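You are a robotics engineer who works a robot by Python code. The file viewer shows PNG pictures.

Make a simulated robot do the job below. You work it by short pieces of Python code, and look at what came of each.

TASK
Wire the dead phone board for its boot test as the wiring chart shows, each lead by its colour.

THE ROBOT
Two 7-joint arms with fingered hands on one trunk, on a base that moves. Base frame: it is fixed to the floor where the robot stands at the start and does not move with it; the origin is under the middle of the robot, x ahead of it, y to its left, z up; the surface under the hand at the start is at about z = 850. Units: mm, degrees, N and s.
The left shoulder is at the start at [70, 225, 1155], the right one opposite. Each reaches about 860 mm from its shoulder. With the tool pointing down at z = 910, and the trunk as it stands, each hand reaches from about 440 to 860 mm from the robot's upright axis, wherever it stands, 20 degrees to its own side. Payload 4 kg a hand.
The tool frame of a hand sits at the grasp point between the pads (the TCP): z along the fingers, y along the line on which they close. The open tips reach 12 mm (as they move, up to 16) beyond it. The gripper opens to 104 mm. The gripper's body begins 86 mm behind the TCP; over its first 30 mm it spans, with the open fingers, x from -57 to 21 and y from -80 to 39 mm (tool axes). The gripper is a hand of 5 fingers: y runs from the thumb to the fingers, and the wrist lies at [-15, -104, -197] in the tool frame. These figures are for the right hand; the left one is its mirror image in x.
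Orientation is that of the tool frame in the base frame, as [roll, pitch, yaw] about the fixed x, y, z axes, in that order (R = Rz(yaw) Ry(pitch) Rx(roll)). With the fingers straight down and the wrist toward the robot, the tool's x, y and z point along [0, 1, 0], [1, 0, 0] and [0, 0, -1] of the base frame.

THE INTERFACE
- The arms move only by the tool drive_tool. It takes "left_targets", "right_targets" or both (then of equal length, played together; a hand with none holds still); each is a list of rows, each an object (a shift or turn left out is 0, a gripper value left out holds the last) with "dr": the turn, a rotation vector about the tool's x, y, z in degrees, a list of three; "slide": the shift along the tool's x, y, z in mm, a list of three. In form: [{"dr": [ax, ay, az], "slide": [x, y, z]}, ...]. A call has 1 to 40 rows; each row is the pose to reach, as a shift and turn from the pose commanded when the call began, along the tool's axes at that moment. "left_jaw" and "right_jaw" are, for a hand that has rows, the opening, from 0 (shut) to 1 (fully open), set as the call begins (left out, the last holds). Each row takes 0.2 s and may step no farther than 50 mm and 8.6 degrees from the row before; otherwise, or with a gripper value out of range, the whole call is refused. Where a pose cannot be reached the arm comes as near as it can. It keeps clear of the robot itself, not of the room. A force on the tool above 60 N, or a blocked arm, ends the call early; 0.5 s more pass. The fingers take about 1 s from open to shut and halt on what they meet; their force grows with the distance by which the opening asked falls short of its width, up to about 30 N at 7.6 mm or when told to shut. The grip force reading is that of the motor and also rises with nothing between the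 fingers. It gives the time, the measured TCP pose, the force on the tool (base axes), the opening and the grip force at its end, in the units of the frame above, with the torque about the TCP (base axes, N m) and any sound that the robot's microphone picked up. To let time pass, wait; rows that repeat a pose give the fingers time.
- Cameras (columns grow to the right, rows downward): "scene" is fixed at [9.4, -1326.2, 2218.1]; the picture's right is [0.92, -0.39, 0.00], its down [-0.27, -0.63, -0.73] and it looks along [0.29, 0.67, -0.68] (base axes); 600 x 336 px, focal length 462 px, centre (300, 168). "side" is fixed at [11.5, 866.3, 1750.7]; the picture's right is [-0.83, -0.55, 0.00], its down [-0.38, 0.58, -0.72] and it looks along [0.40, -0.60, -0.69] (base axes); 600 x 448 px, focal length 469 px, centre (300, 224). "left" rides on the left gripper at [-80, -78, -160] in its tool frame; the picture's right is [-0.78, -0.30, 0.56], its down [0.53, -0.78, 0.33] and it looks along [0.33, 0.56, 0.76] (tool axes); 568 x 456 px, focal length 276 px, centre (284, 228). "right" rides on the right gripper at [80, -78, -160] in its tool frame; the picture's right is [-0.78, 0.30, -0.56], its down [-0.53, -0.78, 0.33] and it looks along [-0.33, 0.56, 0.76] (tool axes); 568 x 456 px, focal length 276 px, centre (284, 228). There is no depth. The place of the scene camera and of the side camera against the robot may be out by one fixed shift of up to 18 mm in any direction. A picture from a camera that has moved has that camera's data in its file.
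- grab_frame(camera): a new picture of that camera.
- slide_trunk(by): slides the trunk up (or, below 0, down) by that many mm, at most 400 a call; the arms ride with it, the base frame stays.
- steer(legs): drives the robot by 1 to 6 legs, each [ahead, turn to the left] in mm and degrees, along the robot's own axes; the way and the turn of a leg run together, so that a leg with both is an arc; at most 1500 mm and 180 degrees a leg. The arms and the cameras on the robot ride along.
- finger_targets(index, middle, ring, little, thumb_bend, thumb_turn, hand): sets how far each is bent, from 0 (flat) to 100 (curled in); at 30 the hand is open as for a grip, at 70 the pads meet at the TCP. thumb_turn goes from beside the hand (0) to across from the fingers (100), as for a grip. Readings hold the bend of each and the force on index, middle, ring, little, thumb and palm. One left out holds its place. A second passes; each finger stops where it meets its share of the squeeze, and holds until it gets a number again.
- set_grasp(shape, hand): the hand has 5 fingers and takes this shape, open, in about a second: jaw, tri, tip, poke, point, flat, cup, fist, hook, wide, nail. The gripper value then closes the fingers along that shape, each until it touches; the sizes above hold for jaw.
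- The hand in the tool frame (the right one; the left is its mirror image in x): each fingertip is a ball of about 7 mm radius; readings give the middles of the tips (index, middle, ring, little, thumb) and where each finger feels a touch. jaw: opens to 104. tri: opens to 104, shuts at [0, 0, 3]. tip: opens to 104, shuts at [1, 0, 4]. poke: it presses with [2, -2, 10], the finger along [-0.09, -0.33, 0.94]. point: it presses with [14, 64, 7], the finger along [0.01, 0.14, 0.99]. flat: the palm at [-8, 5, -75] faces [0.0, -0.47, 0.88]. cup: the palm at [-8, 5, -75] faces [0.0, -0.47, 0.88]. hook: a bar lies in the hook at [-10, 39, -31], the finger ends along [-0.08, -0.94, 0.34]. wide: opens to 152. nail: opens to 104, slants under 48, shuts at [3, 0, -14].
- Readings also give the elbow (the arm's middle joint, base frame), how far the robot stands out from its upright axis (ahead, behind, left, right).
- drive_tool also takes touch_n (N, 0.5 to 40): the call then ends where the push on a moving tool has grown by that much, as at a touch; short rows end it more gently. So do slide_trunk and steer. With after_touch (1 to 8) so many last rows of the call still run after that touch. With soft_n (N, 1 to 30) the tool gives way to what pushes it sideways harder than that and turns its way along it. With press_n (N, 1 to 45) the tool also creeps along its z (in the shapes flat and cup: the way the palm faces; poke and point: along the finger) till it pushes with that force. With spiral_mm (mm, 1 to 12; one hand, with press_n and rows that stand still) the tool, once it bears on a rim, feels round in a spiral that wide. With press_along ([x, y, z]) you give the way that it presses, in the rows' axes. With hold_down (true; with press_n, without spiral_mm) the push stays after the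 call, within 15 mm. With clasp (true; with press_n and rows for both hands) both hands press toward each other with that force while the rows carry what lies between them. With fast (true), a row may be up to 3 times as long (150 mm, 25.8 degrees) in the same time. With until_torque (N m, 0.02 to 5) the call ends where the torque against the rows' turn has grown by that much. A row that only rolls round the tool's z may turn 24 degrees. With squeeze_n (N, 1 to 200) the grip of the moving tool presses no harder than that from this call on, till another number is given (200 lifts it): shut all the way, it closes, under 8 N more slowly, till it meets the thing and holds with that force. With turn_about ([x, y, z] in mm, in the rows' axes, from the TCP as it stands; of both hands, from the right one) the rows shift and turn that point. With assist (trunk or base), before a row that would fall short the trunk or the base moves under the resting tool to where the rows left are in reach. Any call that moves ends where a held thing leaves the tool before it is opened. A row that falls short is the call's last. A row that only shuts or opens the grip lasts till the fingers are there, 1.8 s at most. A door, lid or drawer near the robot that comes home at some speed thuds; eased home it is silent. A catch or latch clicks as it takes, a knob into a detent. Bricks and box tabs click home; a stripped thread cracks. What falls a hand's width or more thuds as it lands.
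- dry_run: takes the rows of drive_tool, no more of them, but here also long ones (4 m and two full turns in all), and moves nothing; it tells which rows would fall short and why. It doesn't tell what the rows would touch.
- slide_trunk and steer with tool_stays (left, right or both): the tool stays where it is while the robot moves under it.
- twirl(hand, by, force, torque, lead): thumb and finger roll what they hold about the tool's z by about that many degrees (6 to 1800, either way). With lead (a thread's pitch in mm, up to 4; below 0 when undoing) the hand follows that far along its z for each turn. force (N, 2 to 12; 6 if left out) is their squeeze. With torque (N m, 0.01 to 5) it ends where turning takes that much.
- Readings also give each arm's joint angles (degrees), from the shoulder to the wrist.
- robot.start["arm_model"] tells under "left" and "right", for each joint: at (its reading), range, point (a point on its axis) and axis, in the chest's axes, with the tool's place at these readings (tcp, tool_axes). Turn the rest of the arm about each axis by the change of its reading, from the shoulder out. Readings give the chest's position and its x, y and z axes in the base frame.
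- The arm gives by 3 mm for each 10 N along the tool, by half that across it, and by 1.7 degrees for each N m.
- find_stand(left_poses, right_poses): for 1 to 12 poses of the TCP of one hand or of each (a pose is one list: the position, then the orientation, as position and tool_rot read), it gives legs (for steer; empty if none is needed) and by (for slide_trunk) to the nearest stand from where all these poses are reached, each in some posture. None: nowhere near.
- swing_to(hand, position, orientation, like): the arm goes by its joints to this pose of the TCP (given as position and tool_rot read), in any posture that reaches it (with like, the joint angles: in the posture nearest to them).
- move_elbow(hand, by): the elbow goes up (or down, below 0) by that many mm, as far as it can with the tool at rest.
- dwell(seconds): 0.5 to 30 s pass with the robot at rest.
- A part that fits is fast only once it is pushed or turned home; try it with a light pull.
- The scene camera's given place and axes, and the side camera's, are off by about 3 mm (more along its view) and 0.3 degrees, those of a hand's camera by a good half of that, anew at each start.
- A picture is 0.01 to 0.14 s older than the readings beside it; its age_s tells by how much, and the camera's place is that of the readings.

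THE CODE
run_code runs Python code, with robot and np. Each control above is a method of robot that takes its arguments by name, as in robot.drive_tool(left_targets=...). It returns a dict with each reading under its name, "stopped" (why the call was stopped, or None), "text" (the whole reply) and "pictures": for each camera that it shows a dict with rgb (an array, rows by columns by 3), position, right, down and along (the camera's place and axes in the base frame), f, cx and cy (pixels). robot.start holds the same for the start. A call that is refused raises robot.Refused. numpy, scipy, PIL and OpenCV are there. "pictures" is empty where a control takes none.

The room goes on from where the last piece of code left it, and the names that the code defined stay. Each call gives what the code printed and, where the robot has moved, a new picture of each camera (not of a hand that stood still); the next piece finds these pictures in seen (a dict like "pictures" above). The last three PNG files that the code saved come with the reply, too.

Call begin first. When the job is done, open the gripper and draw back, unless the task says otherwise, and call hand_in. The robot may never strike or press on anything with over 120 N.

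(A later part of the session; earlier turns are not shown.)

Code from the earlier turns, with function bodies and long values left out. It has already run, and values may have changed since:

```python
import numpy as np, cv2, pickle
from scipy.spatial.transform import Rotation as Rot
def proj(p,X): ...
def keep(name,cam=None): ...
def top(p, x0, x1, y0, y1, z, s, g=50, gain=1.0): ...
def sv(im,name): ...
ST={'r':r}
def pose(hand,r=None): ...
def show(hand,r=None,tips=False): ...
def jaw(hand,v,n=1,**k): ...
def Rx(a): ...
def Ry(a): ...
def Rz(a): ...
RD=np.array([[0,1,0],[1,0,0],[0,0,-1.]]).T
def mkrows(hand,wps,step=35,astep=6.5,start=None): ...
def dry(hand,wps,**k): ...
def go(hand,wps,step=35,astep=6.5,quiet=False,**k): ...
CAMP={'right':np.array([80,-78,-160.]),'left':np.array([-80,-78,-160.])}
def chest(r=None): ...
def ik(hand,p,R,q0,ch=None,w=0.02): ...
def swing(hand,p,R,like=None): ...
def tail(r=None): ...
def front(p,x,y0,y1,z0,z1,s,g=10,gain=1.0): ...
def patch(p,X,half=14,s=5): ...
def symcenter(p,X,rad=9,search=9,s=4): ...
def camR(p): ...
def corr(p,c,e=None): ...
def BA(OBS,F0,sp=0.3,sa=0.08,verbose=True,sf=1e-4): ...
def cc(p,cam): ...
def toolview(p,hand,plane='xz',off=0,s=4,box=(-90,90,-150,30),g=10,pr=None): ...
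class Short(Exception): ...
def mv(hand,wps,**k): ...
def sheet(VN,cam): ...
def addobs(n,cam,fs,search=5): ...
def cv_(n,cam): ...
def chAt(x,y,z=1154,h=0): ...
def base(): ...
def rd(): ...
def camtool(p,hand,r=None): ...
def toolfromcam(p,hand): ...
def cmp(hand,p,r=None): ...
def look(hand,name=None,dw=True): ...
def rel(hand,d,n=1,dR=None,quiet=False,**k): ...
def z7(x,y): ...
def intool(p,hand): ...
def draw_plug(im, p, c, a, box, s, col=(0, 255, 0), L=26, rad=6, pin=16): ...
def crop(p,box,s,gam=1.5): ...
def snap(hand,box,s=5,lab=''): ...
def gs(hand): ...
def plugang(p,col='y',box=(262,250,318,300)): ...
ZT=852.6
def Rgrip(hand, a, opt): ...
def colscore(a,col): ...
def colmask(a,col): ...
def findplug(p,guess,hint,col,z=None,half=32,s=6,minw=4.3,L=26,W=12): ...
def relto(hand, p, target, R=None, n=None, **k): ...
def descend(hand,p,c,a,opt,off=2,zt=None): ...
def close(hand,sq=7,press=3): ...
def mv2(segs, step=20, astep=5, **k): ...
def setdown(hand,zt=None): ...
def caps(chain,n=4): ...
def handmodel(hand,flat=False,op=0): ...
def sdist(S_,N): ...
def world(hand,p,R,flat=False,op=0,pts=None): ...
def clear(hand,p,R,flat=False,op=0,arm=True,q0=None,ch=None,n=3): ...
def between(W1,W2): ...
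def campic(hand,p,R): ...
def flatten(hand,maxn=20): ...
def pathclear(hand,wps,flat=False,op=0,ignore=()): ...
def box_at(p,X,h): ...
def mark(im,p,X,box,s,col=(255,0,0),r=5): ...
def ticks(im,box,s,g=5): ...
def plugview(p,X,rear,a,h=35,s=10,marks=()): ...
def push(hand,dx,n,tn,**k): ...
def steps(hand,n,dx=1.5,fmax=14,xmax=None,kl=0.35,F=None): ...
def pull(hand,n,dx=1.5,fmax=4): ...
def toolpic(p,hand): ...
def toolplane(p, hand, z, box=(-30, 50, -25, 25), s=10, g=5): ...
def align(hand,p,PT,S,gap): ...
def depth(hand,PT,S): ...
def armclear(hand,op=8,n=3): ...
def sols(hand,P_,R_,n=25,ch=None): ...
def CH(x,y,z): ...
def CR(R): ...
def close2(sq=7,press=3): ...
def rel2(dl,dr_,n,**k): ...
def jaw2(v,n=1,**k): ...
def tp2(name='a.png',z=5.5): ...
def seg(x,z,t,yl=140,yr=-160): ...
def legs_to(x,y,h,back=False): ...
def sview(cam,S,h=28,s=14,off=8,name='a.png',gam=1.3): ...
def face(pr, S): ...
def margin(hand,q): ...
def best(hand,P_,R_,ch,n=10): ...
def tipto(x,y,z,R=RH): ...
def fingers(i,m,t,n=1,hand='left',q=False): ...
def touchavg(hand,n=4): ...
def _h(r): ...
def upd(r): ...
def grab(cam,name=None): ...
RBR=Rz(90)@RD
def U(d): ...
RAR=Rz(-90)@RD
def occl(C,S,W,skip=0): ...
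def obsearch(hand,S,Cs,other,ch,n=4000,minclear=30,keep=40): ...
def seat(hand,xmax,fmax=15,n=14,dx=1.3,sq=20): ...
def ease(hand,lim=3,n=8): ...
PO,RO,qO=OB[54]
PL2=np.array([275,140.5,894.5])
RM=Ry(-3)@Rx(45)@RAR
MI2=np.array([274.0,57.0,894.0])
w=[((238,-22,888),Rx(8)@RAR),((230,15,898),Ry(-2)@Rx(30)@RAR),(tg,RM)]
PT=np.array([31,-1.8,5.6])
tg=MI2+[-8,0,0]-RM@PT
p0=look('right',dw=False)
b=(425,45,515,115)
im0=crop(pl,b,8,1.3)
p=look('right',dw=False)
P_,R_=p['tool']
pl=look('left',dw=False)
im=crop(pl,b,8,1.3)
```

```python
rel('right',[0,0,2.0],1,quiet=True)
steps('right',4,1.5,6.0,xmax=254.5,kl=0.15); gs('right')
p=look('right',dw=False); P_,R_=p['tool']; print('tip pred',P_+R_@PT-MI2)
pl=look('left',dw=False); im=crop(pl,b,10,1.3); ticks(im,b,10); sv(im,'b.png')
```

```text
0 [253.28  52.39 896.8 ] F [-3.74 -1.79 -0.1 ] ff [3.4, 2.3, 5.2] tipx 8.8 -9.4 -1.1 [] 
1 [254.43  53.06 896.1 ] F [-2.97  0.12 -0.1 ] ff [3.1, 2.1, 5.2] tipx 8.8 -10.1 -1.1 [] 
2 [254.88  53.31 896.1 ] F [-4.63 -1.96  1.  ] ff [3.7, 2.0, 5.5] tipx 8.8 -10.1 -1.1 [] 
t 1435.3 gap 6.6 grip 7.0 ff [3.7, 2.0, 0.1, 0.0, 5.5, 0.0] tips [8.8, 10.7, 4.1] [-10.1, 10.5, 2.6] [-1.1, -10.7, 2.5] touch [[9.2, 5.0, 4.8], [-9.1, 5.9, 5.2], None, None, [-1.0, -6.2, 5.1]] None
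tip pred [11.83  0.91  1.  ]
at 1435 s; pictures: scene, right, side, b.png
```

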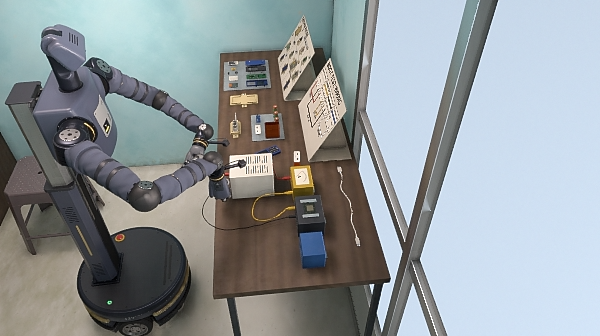

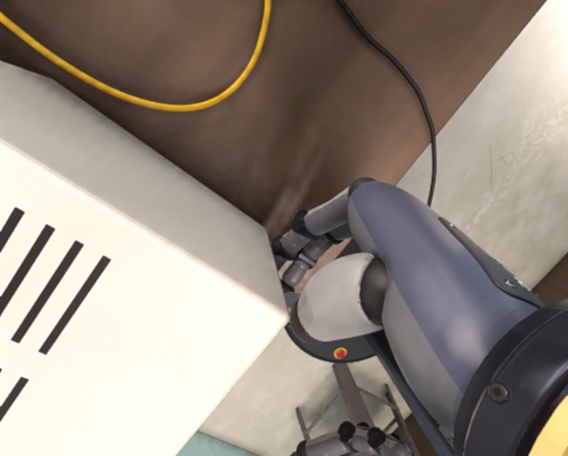

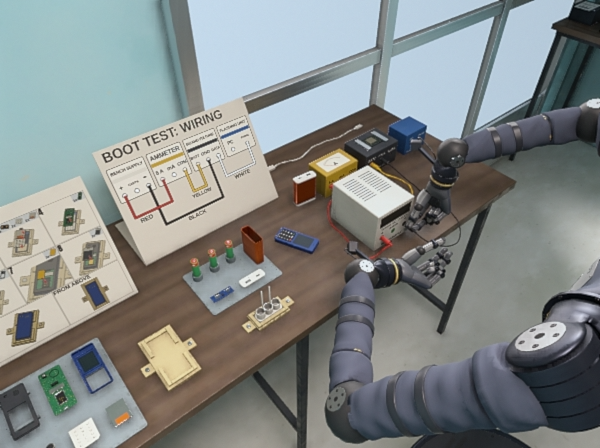

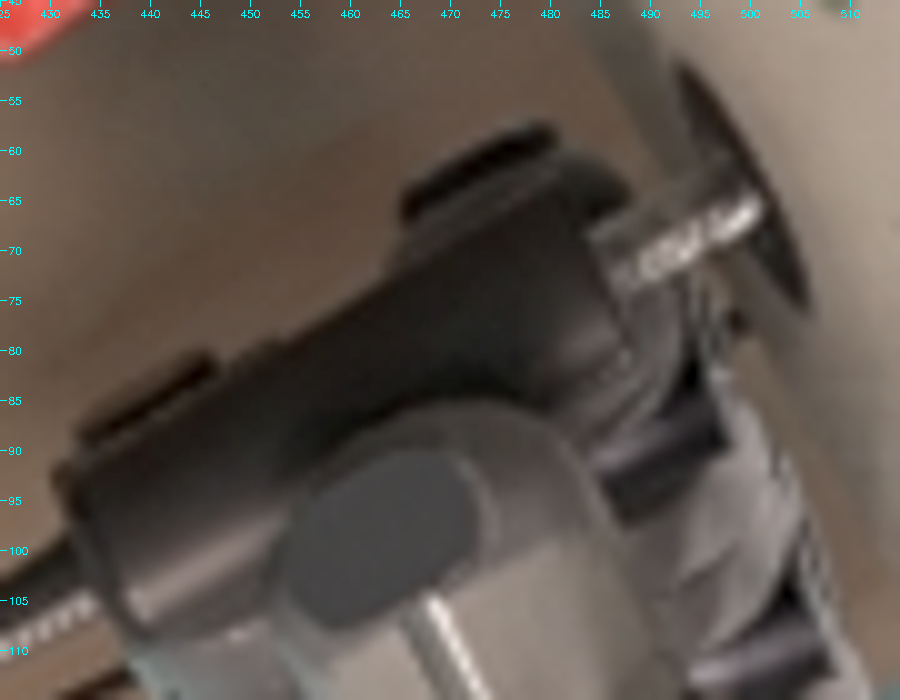

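```python
rel('right',[-1.5,0,0],1,quiet=True)
jaw('right',0.22,n=3); gs('right')
p=look('right'); P_,R_=p['tool']
MI3=np.array([274.0,57.5,894.5])
Pg=MI3+np.array([-20.5,0,0])-RM@np.array([4.0,-0.5,3.0])
relto('right',p,Pg,RM,n=3)
p=look('right'); P_,R_=p['tool']; v=R_.T@(MI3+[-20,0,0]-P_); print(P_,'plug axis in tool',v); gs('right')
sv(toolplane(p,'right',v[2],(-35,40,-25,25),10),'a.png')
pl=look('left',dw=False); b=(405,35,525,135); im=crop(pl,b,8,1.5); ticks(im,b,8); sv(im,'b.png')
```

```text
t 1437.6 gap 21.7 grip 0.1 ff [0.0, 0.1, 0.0, 0.0, 0.0, 0.1] tips [9.1, 19.0, 4.0] [-8.4, 17.3, 4.2] [-0.4, -19.4, 2.7] touch None None
[250.63  54.5  896.9 ] plug axis in tool [ 3.23 -0.32  3.94]
t 1439.5 gap 21.7 grip 0.0 ff [0.0, 0.1, 0.1, 0.0, 0.0, 0.0] tips [9.1, 19.0, 4.0] [-8.4, 17.3, 4.2] [-0.4, -19.4, 2.7] touch None None
at 1440 s; pictures: scene, right, side, a.png, b.png
```

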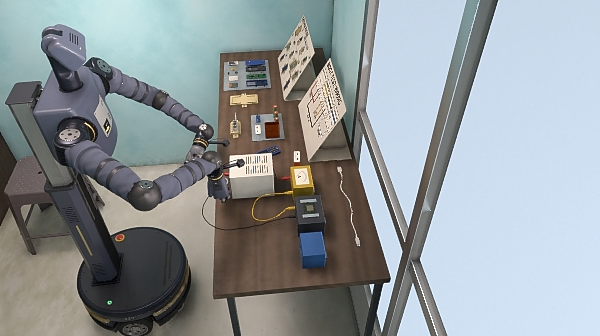

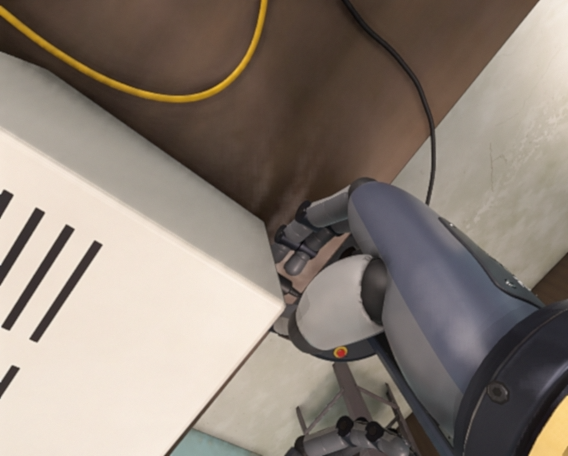

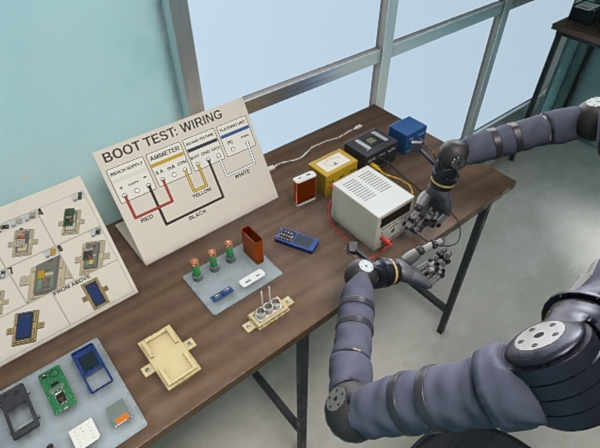

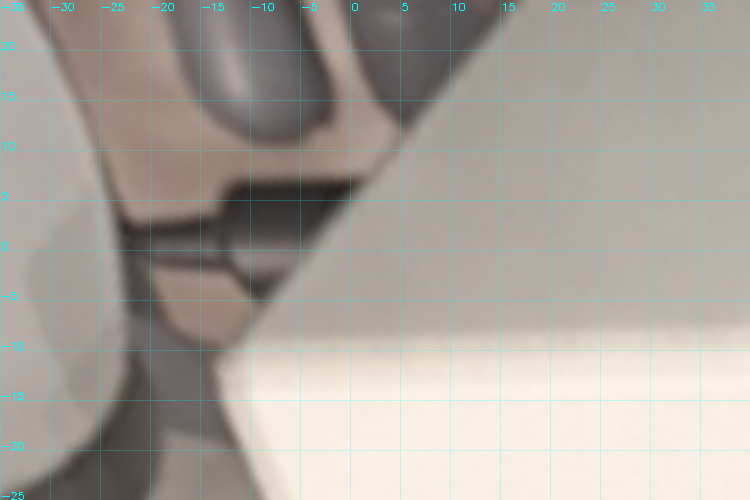

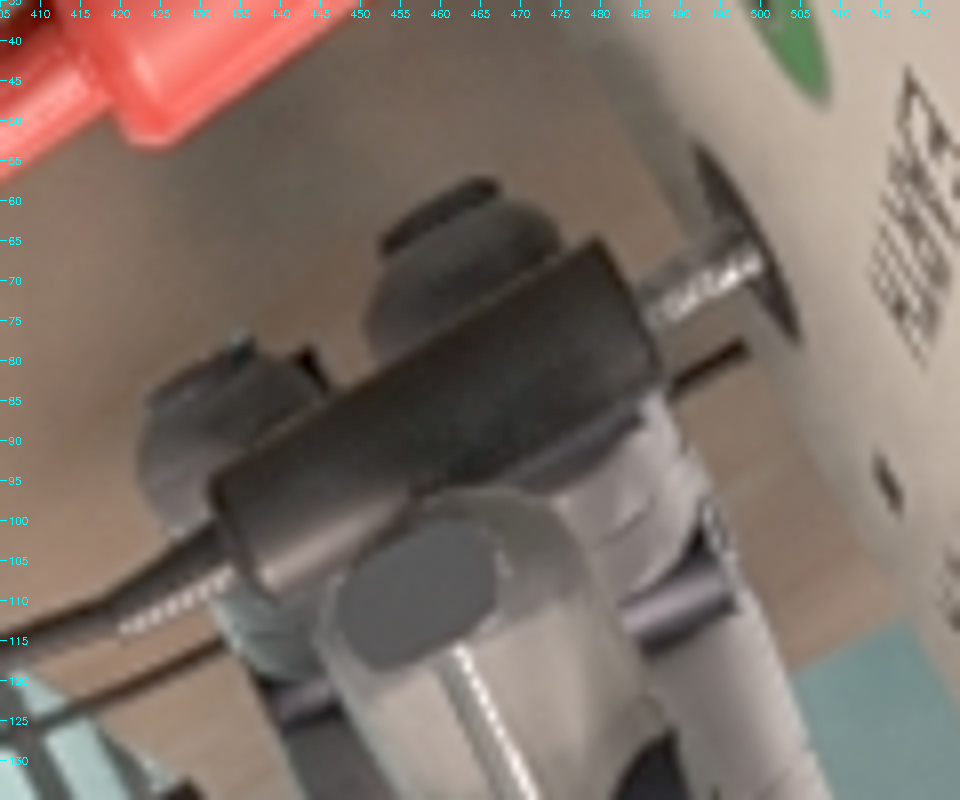

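```python
rel('right',RM[:,1]*0.9+RM[:,2]*0.2+np.array([-0.8,0,0]),1,quiet=True)
seat('right',258.0,fmax=13.0)
pl=look('left',dw=False); im=crop(pl,b,8,1.5); ticks(im,b,8); sv(im,'b.png')
```

```text
t 1442.5 gap 6.9 grip 19.9 ff [10.1, 9.2, 0.0, 0.0, 18.8, 0.0] tips [8.4, 10.5, 4.4] [-9.4, 9.7, 3.9] [-0.2, -10.8, 2.6] touch [[8.5, 5.7, 4.5], [-8.8, 5.8, 3.1], None, None, [0.4, -6.7, 2.8]] None
0 [249.42  55.69 894.8 ] F [-1.26  0.34 -0.4 ] ff [10.1, 9.2, 18.7] tipx 8.4 -9.4 -0.2 [] 
0 [249.34  54.62 896.1 ] F [-4.43  0.09  0.1 ] ff [10.3, 9.7, 19.0] tipx 8.4 -9.4 -0.2 [] 
0 [249.37  54.52 896.2 ] F [-4.87  0.16  0.1 ] ff [10.4, 9.6, 19.0] tipx 8.4 -9.4 -0.2 [] 
0 [250.44  56.11 894.5 ] F [-6.   -1.24 -1.1 ] ff [10.7, 9.7, 19.2] tipx 8.4 -9.4 -0.2 [] 
0 [251.64  54.29 894.4 ] F [-7.73 -0.42  1.5 ] ff [10.5, 9.8, 19.2] tipx 9.1 -9.4 -1.5 [] 
0 [252.06  54.63 894.4 ] F [-7.92 -0.79  0.  ] ff [11.0, 9.8, 19.1] tipx 9.5 -9.4 -1.5 [] 
0 [252.29  53.55 896.3 ] F [-9.19 -0.77  0.3 ] ff [10.5, 10.1, 19.3] tipx 8.8 -9.4 -1.5 [] 
0 [253.23  54.57 894.5 ] F [-10.18   0.08   0.  ] ff [10.5, 9.6, 20.2] tipx 8.8 -9.4 -1.5 [] 
>>> 1446.4 heard: snap
0 [256.83  55.8  894.6 ] F [-10.77  -1.05   0.5 ] ff [13.2, 9.2, 19.3] tipx 8.8 -8.6 -0.5 ['heard: snap'] 
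t 1446.4 gap 5.9 grip 20.0 ff [13.2, 9.2, 0.1, 0.1, 19.3, 0.0] tips [8.8, 9.7, 4.9] [-8.6, 9.8, 4.3] [-0.5, -10.5, 2.9] touch [[9.1, 5.8, 3.4], [-7.9, 6.0, 4.3], None, None, [0.1, -5.3, 2.3]] None
at 1446 s; pictures: scene, right, side, b.png
```

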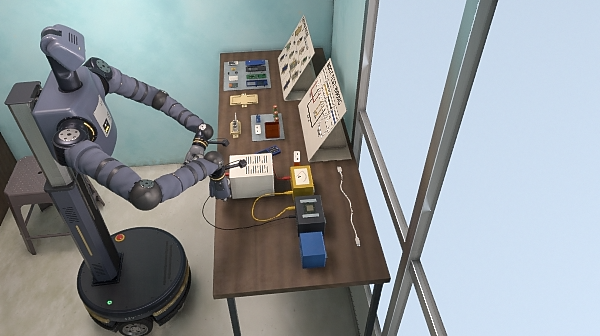

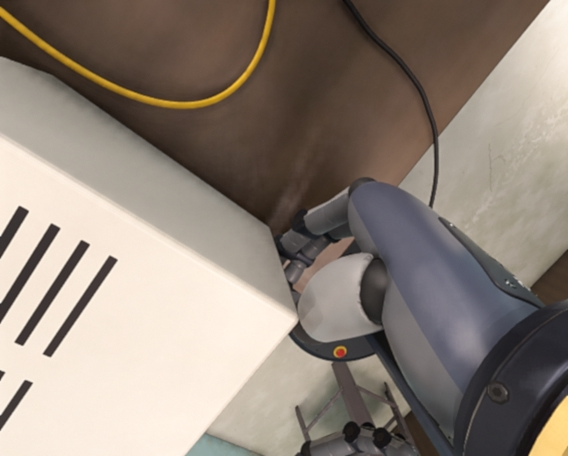

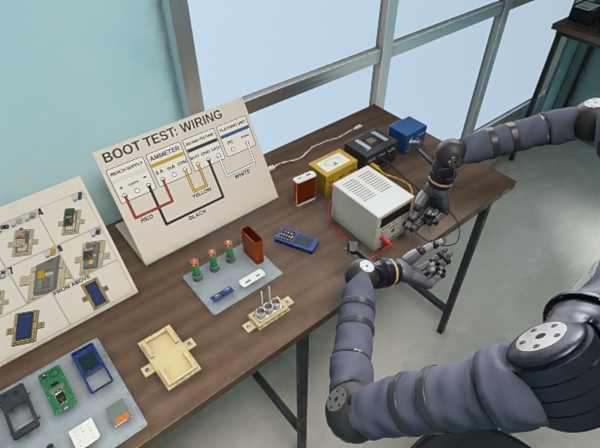

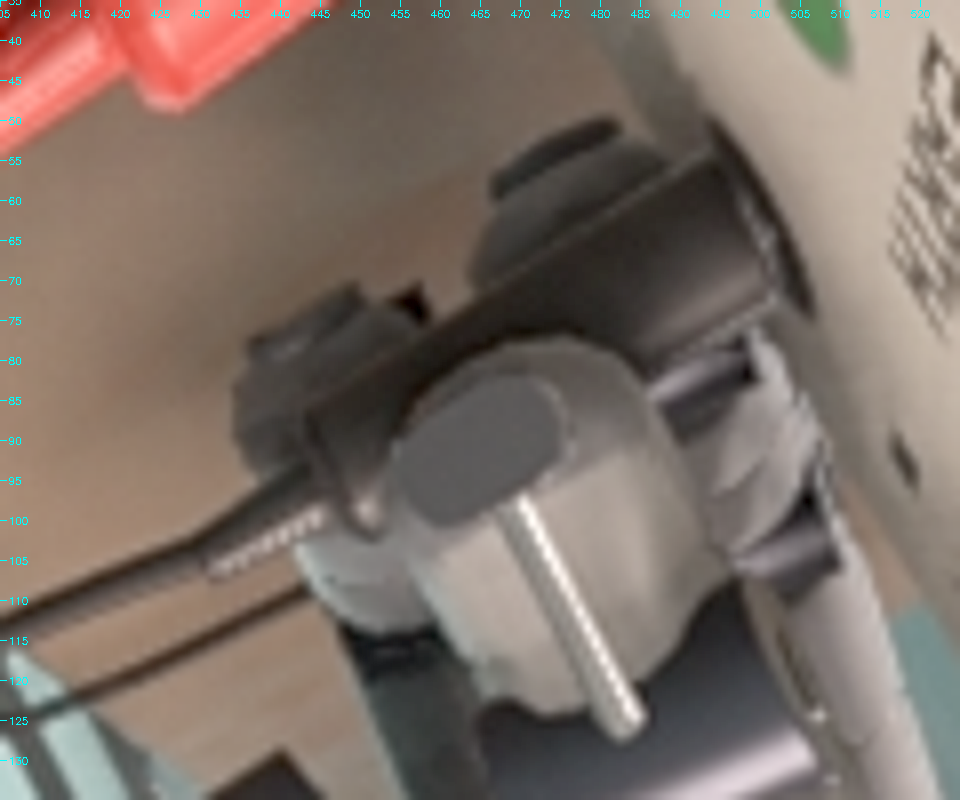

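```python
steps('right',1,0.8,13,kl=0.15)
ease('right',3)
jaw('right',0.23,n=3); gs('right')
rel('right',np.array([-4,0,0])-RM[:,2]*22,3,quiet=True)
rel('right',np.array([-15,0,30])-RM[:,2]*90,5,quiet=True); show('right')
pl=look('left'); Cc_=pl['position']; ax=pl['right']
P_,R_=pose('left'); Rr=Rot.from_rotvec(ax*np.radians(14)).as_matrix()
Cn=Cc_+[8,0,5]; Rn=Rr@R_; Pn=Cn-Rn@CAMP['left']; print(Pn,proj(campic('left',Pn,Rn),PL2),proj(campic('left',Pn,Rn),MI2),pathclear('left',[(Pn,Rn)],op=8))
mv('left',[(Pn,Rn)],step=15)
pl=look('left'); b=box_at(pl,(PL2+MI2)/2-[12,0,0],85); im=crop(pl,b,5,1.3); ticks(im,b,5); sv(im,'b.png')
```

```text
0 [256.86  55.7  894.8 ] F [-10.69   0.02  -0.1 ] ff [12.7, 9.2, 19.2] tipx 8.8 -8.6 -0.5 [] 
eased [-1.39  0.09 -0.7 ]
t 1449.7 gap 23.1 grip 0.1 ff [0.0, 0.0, 0.0, 0.1, 0.1, 0.0] tips [9.0, 19.4, 3.8] [-8.3, 18.7, 3.6] [-0.1, -20.4, 2.9] touch None None
right t 1452.5 pos [ 230.72  -26.17 1004.6 ] x [0.999, -0.002, 0.051] z [0.037, 0.708, -0.705] F [ 0.63 -0.01  0.3 ] gap 23.1 grip 0.1 stop None
   q [92.8, 61.4, -96.7, 106.4, -86.6, 77.6, -42.9] elbow [ -18.94 -307.75 1243.9 ]
[147.07 101.67 918.24] [443.71  90.18] [460.75 152.91] [(32.4, 'index', 'table')]
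left t 1454.3 pos [146.   102.24 918.5 ] x [-0.984, 0.172, 0.045] z [-0.158, -0.962, 0.221] F [ 0.44 -0.39  0.3 ] gap 26.0 grip 0.0 stop None
   q [41.1, 25.9, -67.3, 88.8, 108.9, -51.0, 108.7] elbow [ -28.92  553.23 1008.1 ]
   err [-1.07  0.57  0.26] [-0.22 -0.07 -0.44]
at 1455 s; pictures: scene, right, left, side, b.png
```

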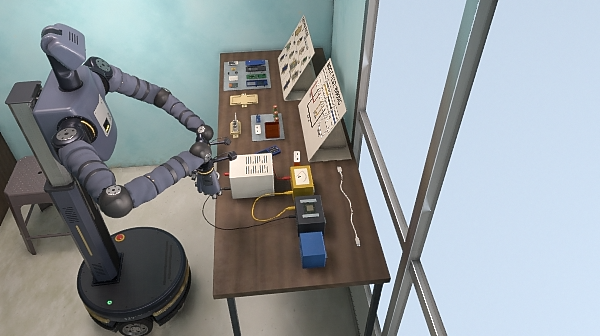

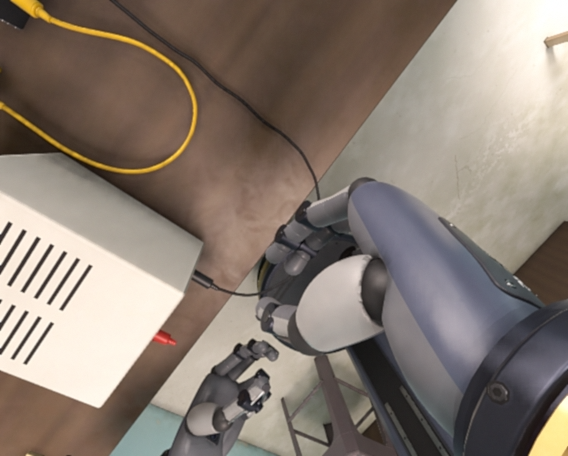

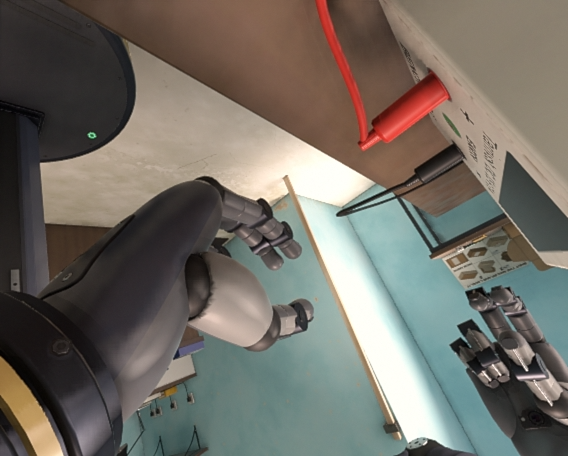

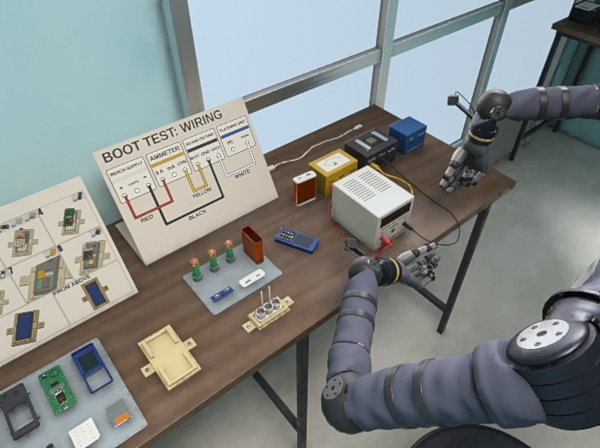

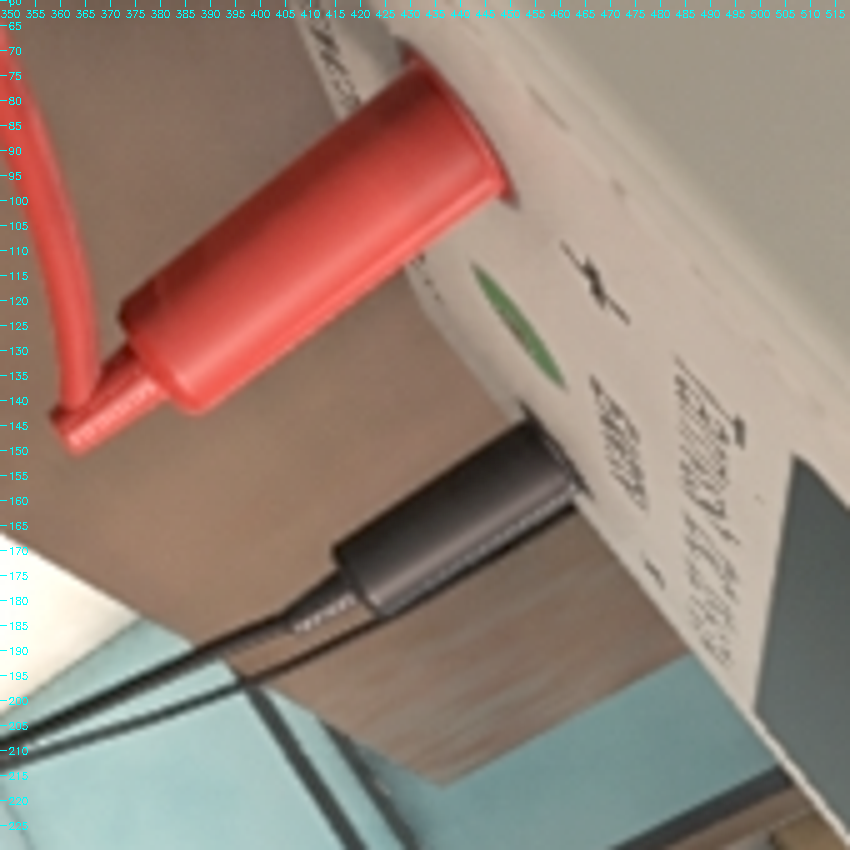

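```python
w=[(PO+[-10,40,20],RO),(PO+[-20,150,90],RO),((160,430,1100),RD)]
print(pathclear('left',w,op=8)); mv('left',w)
rel('right',[-30,-20,90],3,quiet=True)
ch=chest(); s=sols('right',np.array([190,-60,1110.]),RD,14,ch); print(s[:6])
s=[x for x in s if x[1][5]<0 and x[1][2]<0]
swing('right',[190,-60,1110],RD,like=s[0][1])
```

```text
[(40.8, 'index', 'table'), (73.1, 'cam', 'jig'), (143.4, 'index', 'jig')]
left t 1460.9 pos [ 162.06  429.32 1101.4 ] x [0.007, 1.0, 0.009] z [0.0, 0.009, -1.0] F [-0.82  0.27 -0.9 ] gap 26.0 grip 0.0 stop None
   q [74.5, 61.8, -57.0, 132.5, 64.0, -92.2, 60.0] elbow [ -75.19  705.46 1196.2 ]
   err [ 2.06 -0.68  1.4 ] [ 0.5 -0.  -0.4]
[(13.6, [106, 72, -92, 130, 69, -79, 63], [-78, -336, 1267]), (13.6, [78, 70, -61, 130, 66, -88, 59], [-65, -331, 1218]), (13.6, [65, 67, -46, 130, 64, -93, 57], [-57, -324, 1188]), (13.6, [63, 65, -43, 130, -117, 95, -124], [-55, -321, 1180]), (3.0, [45, 49, -17, 130, 52, -112, 45], [-26, -269, 1092]), (3.0, [-14, 144, 8, 130, -99, 30, -102], [-117, -221, 1492])]
right t 1466.5 pos [ 189.37  -58.85 1109.9 ] x [-0.003, 1.0, 0.002] z [-0.0, 0.002, -1.0] F [-0.49  0.58  0.9 ] gap 23.1 grip 0.1 stop None
   q [101.0, 72.3, -85.8, 130.5, 69.7, -81.0, 61.9] elbow [ -76.15 -339.29 1257.  ]
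at 1466 s; pictures: scene, right, left, side
```

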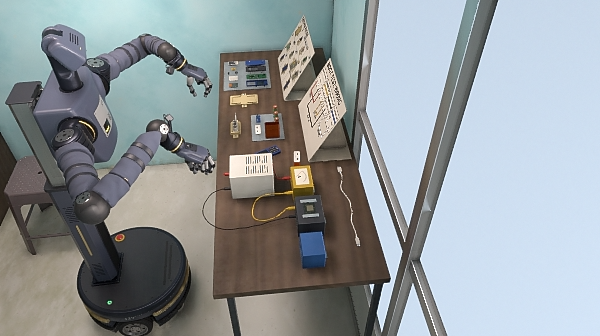

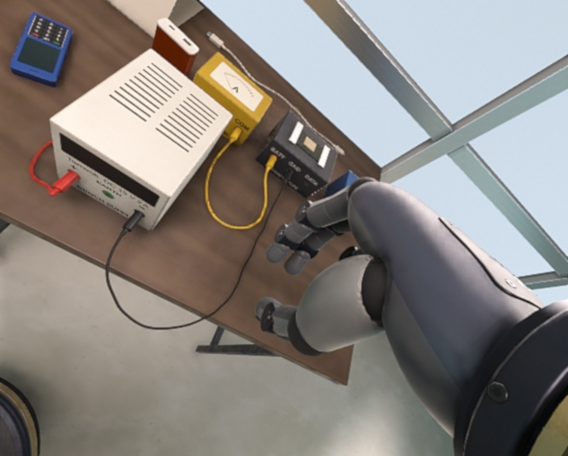

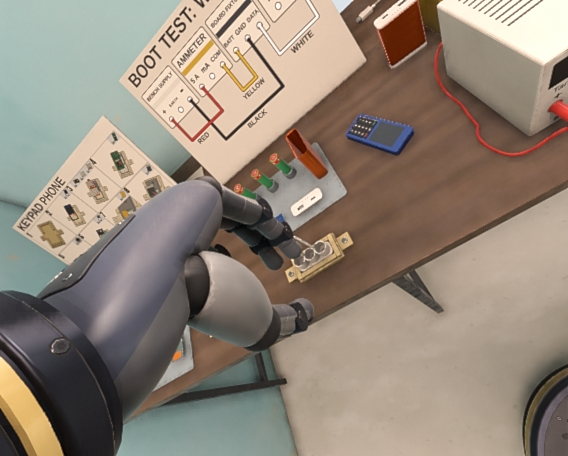

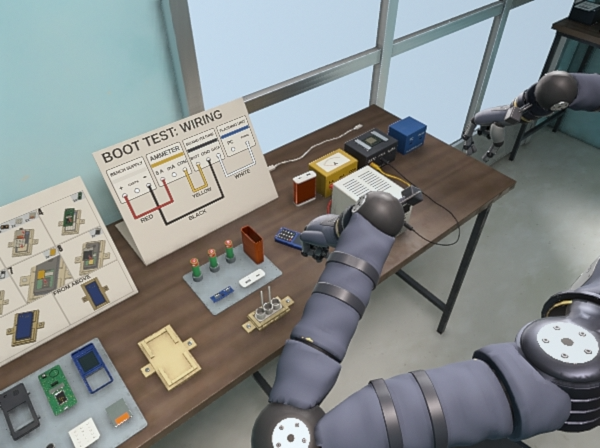

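```python
RBL=Rz(-90)@RD
for bx,by,cz in [(0,-60,1190),(0,-100,1190),(0,-100,1230)]:
    c_=chAt(bx,by,cz); print((bx,by,cz))
    for h,P_,R_ in [('left',(733,160,863),RD),('right',(731,-226,863),RD),('left',(420,-180,863),Rz(-60)@RD),('right',(420,-340,863),Rz(60)@RD),('left',(420,-190,863),RBL),('right',(420,-330,863),RBR)]:
        b_=best(h,P_,R_,c_,8); print('   ',h,P_,b_, None if b_ is None else clear(h,P_,R_,op=8,q0=b_[1],ch=c_,n=3)[0][1:])
```

```text
(0, -60, 1190)
    left (733, 160, 863) (50.8, [65, 28, -65, 60, 45, -57, 33], [346, 303, 1071]) [(4.0, 'palm2', 'chart2'), (4.0, 'palm2', 'chart3')]
    right (731, -226, 863) (47.7, [79, 25, -95, 60, 58, -49, 50], [372, -405, 1131]) [(31.0, 'index', 'apronB'), (56.0, 'middle', 'wall')]
    left (420, -180, 863) (37.1, [60, 14, -83, 106, 44, -65, 31], [353, 226, 1031]) [(4.5, 'fore', 'supply'), (39.5, 'little', 'fixture')]
    right (420, -340, 863) (25.6, [73, 80, -96, 117, -83, 38, 146], [142, -607, 1166]) [(28.0, 'thumb', 'apronR'), (45.0, 'little', 'flash')]
    left (420, -190, 863) (26.5, [41, 3, -55, 95, 54, -80, -24], [295, 169, 949]) [(-0.6, 'index', 'table'), (-0.4, 'fore', 'redplug')]
    right (420, -330, 863) (8.9, [108, -14, 137, 107, 87, 82, 6], [382, -218, 1276]) [(28.0, 'thumb', 'apronR'), (42.5, 'little', 'flash')]
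(0, -100, 1190)
    left (733, 160, 863) (31.5, [48, 9, -5, 59, 10, -70, 0], [327, 172, 987]) [(-0.6, 'index', 'table'), (4.0, 'palm2', 'chart2')]
    right (731, -226, 863) (40.6, [65, 18, -65, 59, 38, -62, 41], [364, -407, 1064]) [(31.0, 'index', 'apronB'), (56.0, 'middle', 'wall')]
    left (420, -180, 863) (32.9, [71, 21, -94, 111, 48, -56, 38], [366, 227, 1086]) [(39.5, 'little', 'fixture'), (42.3, 'fore', 'supply')]
    right (420, -340, 863) (24.1, [5, 39, -2, 120, -113, 85, 147], [112, -534, 937]) [(28.0, 'thumb', 'apronR'), (45.0, 'little', 'flash')]
    left (420, -190, 863) (38.9, [51, 16, -67, 100, 66, -69, -19], [326, 197, 994]) [(-0.6, 'index', 'table'), (44.3, 'little', 'flash')]
    right (420, -330, 863) (13.6, [16, 35, -7, 109, 76, -101, -60], [162, -510, 933]) [(28.0, 'thumb', 'apronR'), (42.5, 'little', 'flash')]
(0, -100, 1230)
    left (733, 160, 863) (50.5, [58, 28, -56, 55, 43, -53, 25], [331, 263, 1082]) [(4.0, 'palm2', 'chart2'), (4.0, 'palm2', 'chart3')]
    right (731, -226, 863) (3.0, [94, 7, -144, 54, -92, 26, -115], [399, -355, 1238]) [(31.0, 'index', 'apronB'), (56.0, 'middle', 'wall')]
    left (420, -180, 863) (36.4, [39, 16, -65, 108, 36, -71, 13], [277, 201, 984]) [(-0.6, 'index', 'table'), (39.5, 'little', 'fixture')]
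    right (420, -340, 863) (26.1, [3, 46, -11, 116, -112, 72, 146], [102, -562, 1002]) [(28.0, 'thumb', 'apronR'), (45.0, 'little', 'flash')]
    left (420, -190, 863) (26.1, [29, 3, -44, 97, 47, -85, -36], [241, 129, 947]) [(-8.9, 'fore', 'redplug'), (-0.6, 'index', 'table')]
    right (420, -330, 863) (38.0, [58, 66, -81, 106, 106, -53, -64], [201, -618, 1151]) [(28.0, 'thumb', 'apronR'), (42.5, 'little', 'flash')]
at 1466 s; pictures: none, as the robot has not moved
```

```python
r=upd(robot.steer(legs=legs_to(-5,-110,0))); print(base(),r['stopped'],chest()[0])
upd(robot.slide_trunk(by=float(1200-chest()[0][2])))
w=[((640,-260,1050),RD),((722,-232,960),RD),((726,-232,912),RD)]
print(pathclear('right',w,op=8)); mv('right',w); print(armclear('right'))
jaw('right',0.3)
p=look('right'); sv(top(p,690,770,-275,-175,ZT+8,10,10,1.0),'a.png')
```

```text
[ -13.19 -106.96    0.6 ] None [ -13.67 -109.1  1229.8 ]
[(112.9, 'thumb', 'flash'), (65.0, 'middle', 'wall'), (48.4, 'index', 'table')]
right t 1477.9 pos [ 726.95 -231.91  910.3 ] x [-0.0, 1.0, 0.003] z [0.002, 0.003, -1.0] F [ 0.11  0.66 -0.7 ] gap 23.1 grip 0.1 stop None
   q [81.4, 20.4, -91.9, 58.7, 57.8, -54.5, 50.2] elbow [ 372.76 -428.75 1155.5 ]
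   err [ 0.95  0.09 -1.7 ] [ 0.2 -0.1 -0. ]
[(46.7, 'middle', 'table'), (60.1, 'middle', 'wall'), (77.0, 'middle', 'apronB')]
at 1479 s; pictures: scene, right, left, side, a.png
```

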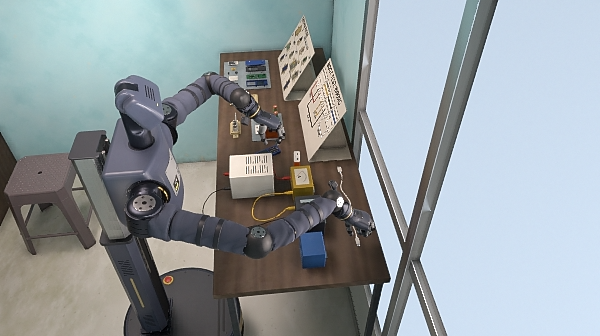

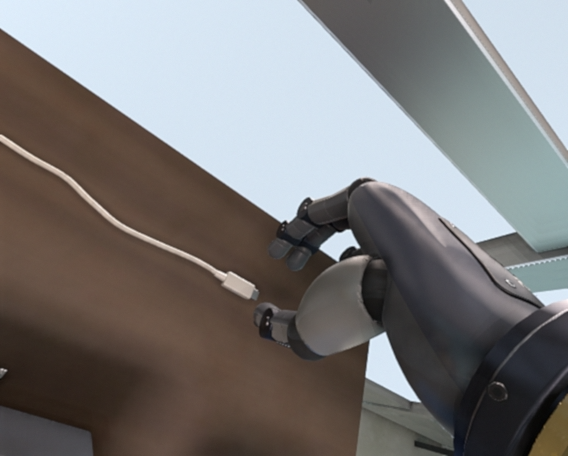

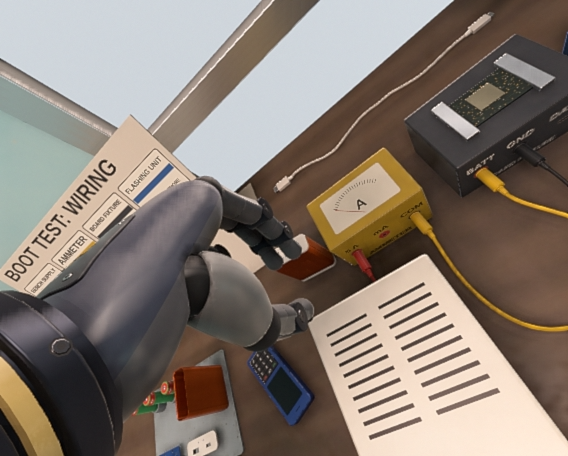

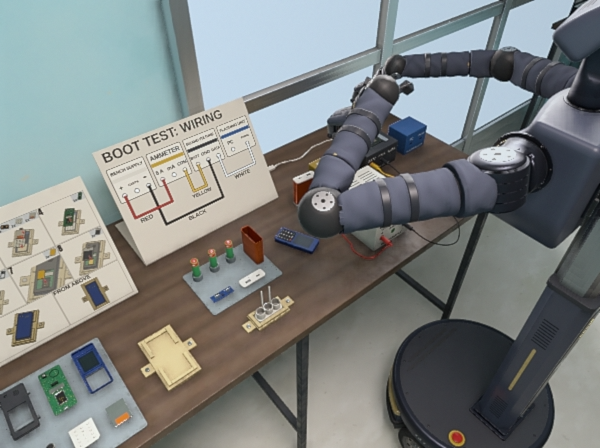

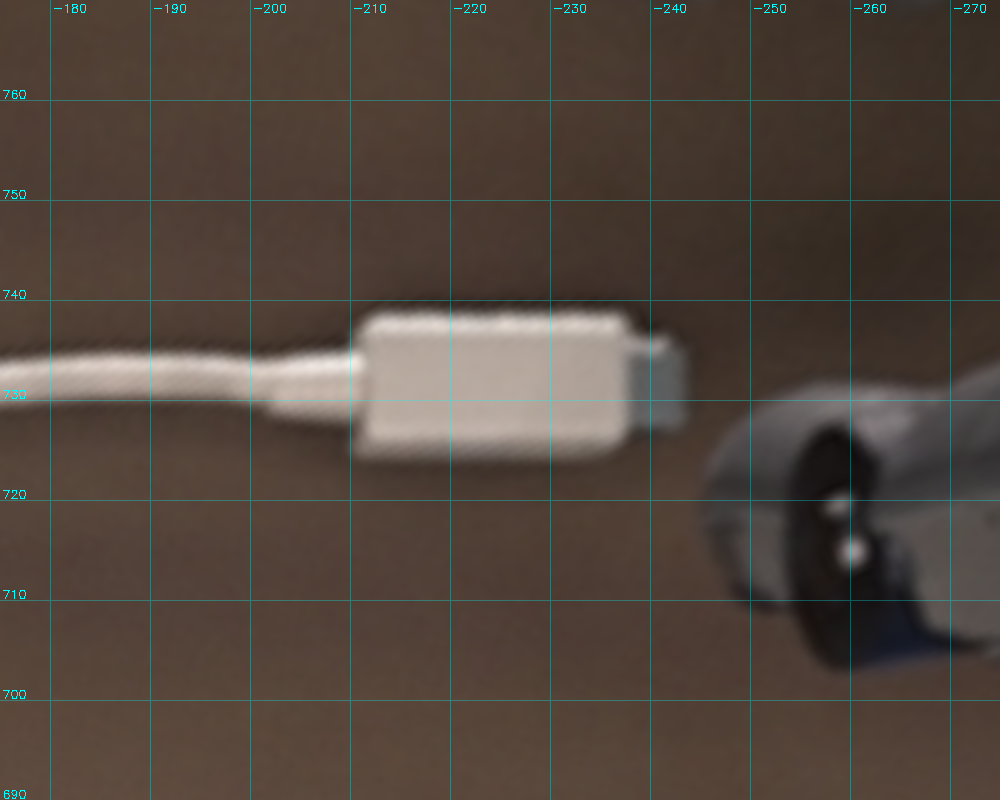

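```python
jaw('right',0.27)
p=look('right')
descend('right',p,np.array([732.0,-224.5]),U(-90),'B',off=0.0)
p=look('right'); print(p['tool'][0])
sv(toolplane(p,'right',3.0,(-35,40,-25,30),10),'a.png')
```

```text
target [ 732.  -224.5] at [ 730.19 -224.83  862.6 ]
t 1483.8 gap 28.9 grip 0.0 ff [0.0, 0.0, 0.0, 0.0, 0.5, 0.0] tips [7.7, 21.0, 4.9] [-8.4, 21.0, 4.1] [-0.5, -22.2, 2.8] touch [None, None, None, None, [4.3, -26.1, 12.3]] stopped in row 8 (right hand): the force on the tool changed by as much as was asked; the commanded pose now lies on the row's line, as far along as the tool got
[ 730.67 -224.92  862.76]
at 1484 s; pictures: scene, right, side, a.png
```

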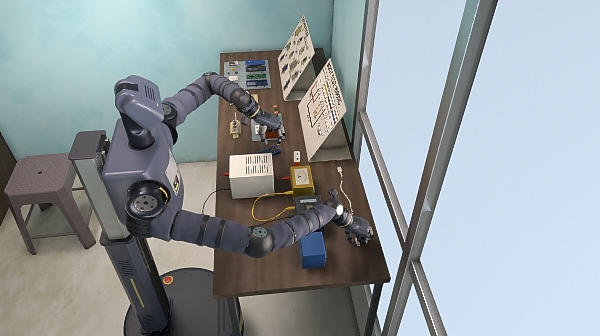

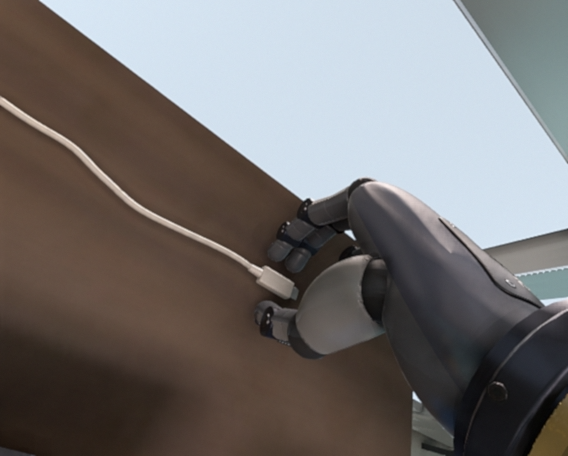

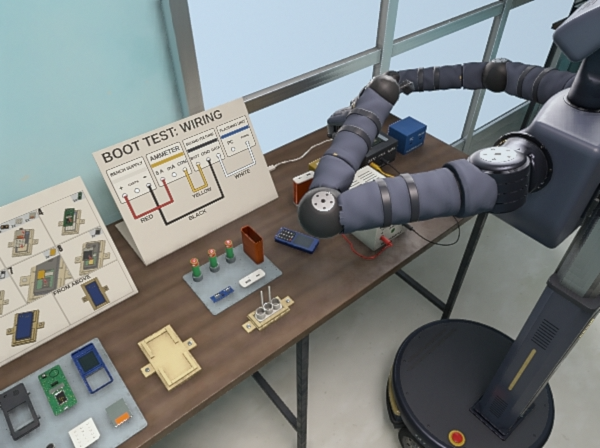

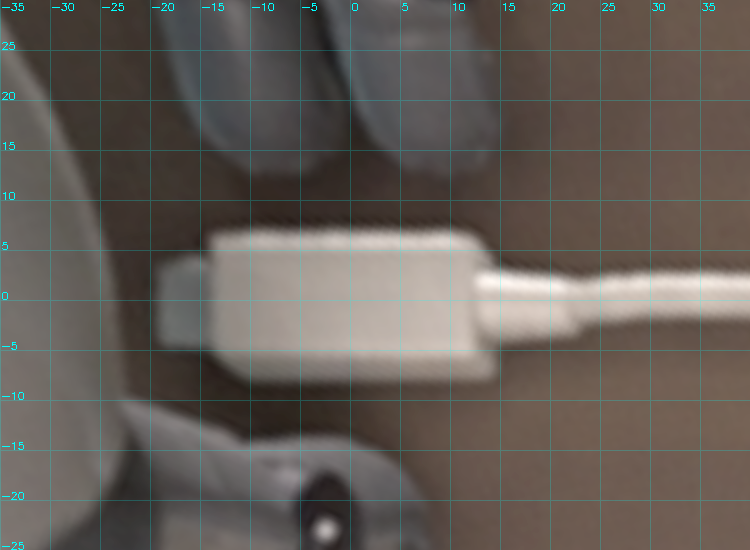

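```python
close('right')
rel('right',[0,0,10],2,quiet=True); gs('right')
p=look('right',dw=False)
sv(toolplane(p,'right',3.0,(-35,40,-25,30),10),'a.png')
```

```text
t 1487.2 gap 5.6 grip 5.5 ff [2.2, 3.2, 0.0, 0.0, 6.0, 0.0] tips [9.4, 9.9, 4.6] [-8.2, 8.7, 4.1] [-0.1, -12.9, 3.4] touch [[9.4, 4.7, 5.9], [-8.2, 4.0, 6.0], None, None, [-0.5, -8.5, 6.4]] None
t 1488.0 gap 4.8 grip 7.0 ff [0.6, 2.8, 0.0, 0.0, 3.9, 0.1] tips [7.6, 8.1, 3.0] [-8.5, 5.4, 4.5] [0.1, -9.3, 1.5] touch [[8.9, 2.8, 5.8], [-6.6, 2.4, 6.4], None, None, [-4.6, -9.2, 9.6]] None
at 1488 s; pictures: scene, right, side, a.png
```

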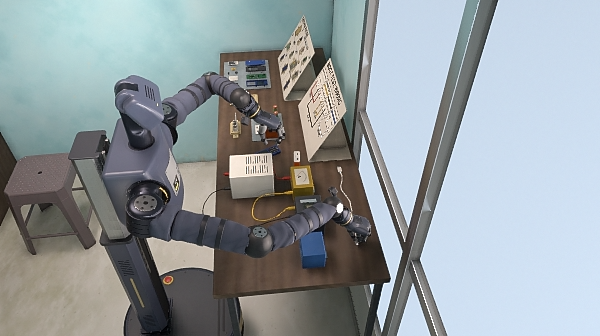

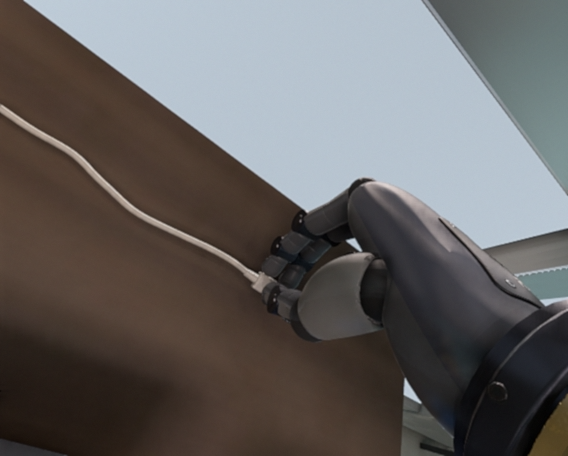

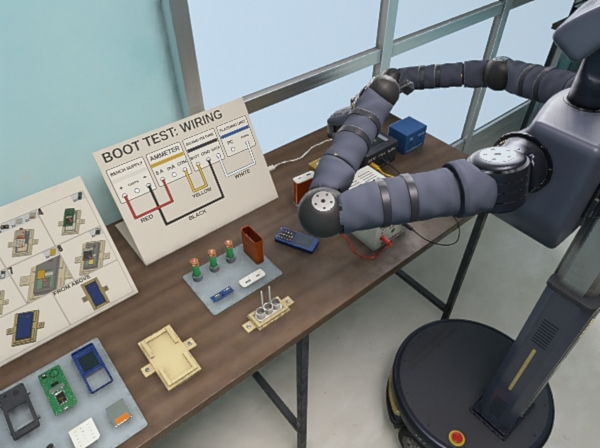

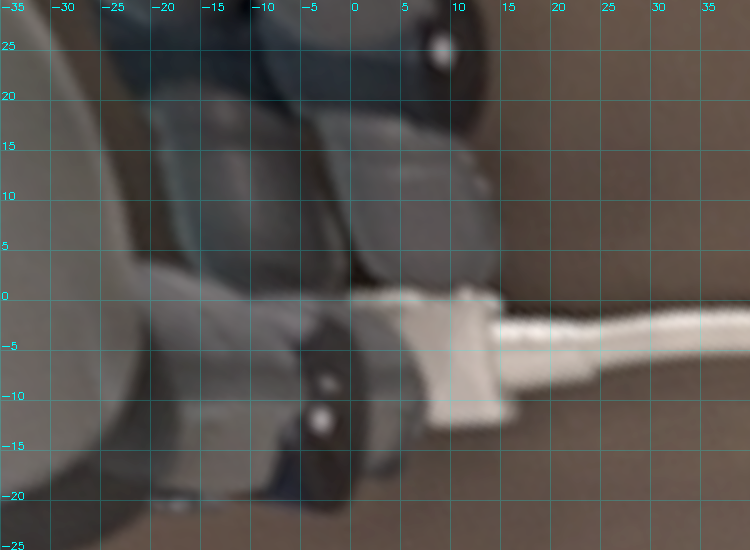

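```python
rel('right',[0,0,-7],2,quiet=True); jaw('right',0.27,n=2); rel('right',[0,0,35],3,quiet=True)
r=upd(robot.set_grasp(shape='nail',hand='right')); gs('right')
for v in (0.45,0.3,0.22):
    jaw('right',v,n=3); gs('right'); print(ST['r']['right_fingertips'])
p=look('right'); sv(top(p,690,770,-275,-175,ZT+7,10,10,1.0),'a.png')
```

```text
t 1493.0 gap 97.4 grip 0.0 ff [0.1, 0.1, 0.0, 0.1, 0.1, 0.0] tips [1.2, 57.5, 3.7] [-9.0, -3.7, -46.2] [-0.8, -59.0, 1.8] touch None None
t 1495.1 gap 47.1 grip 0.0 ff [0.1, 0.0, 0.1, 0.1, 0.0, 0.1] tips [0.4, 30.3, -14.3] [-9.2, -3.9, -47.4] [0.9, -31.1, -13.7] touch None None
[[0.4, 30.3, -14.3], [-9.2, -3.9, -47.4], [-24.7, -6.7, -56.3], [-37.3, -8.3, -62.3], [0.9, -31.1, -13.7]]
t 1496.6 gap 31.2 grip 0.1 ff [0.1, 0.0, 0.0, 0.1, 0.0, 0.0] tips [1.8, 23.0, -12.7] [-9.2, -3.9, -47.4] [1.8, -24.2, -14.8] touch None None
[[1.8, 23.0, -12.7], [-9.2, -3.9, -47.4], [-24.8, -7.5, -54.3], [-35.6, -8.2, -60.8], [1.8, -24.2, -14.8]]
t 1498.1 gap 23.6 grip 0.0 ff [0.0, 0.0, 0.0, 0.0, 0.1, 0.0] tips [1.7, 18.8, -13.6] [-9.2, -3.9, -47.4] [1.1, -19.8, -14.8] touch None None
[[1.7, 18.8, -13.6], [-9.2, -3.9, -47.4], [-24.8, -7.5, -54.3], [-36.4, -7.9, -63.1], [1.1, -19.8, -14.8]]
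at 1499 s; pictures: scene, right, side, a.png
```

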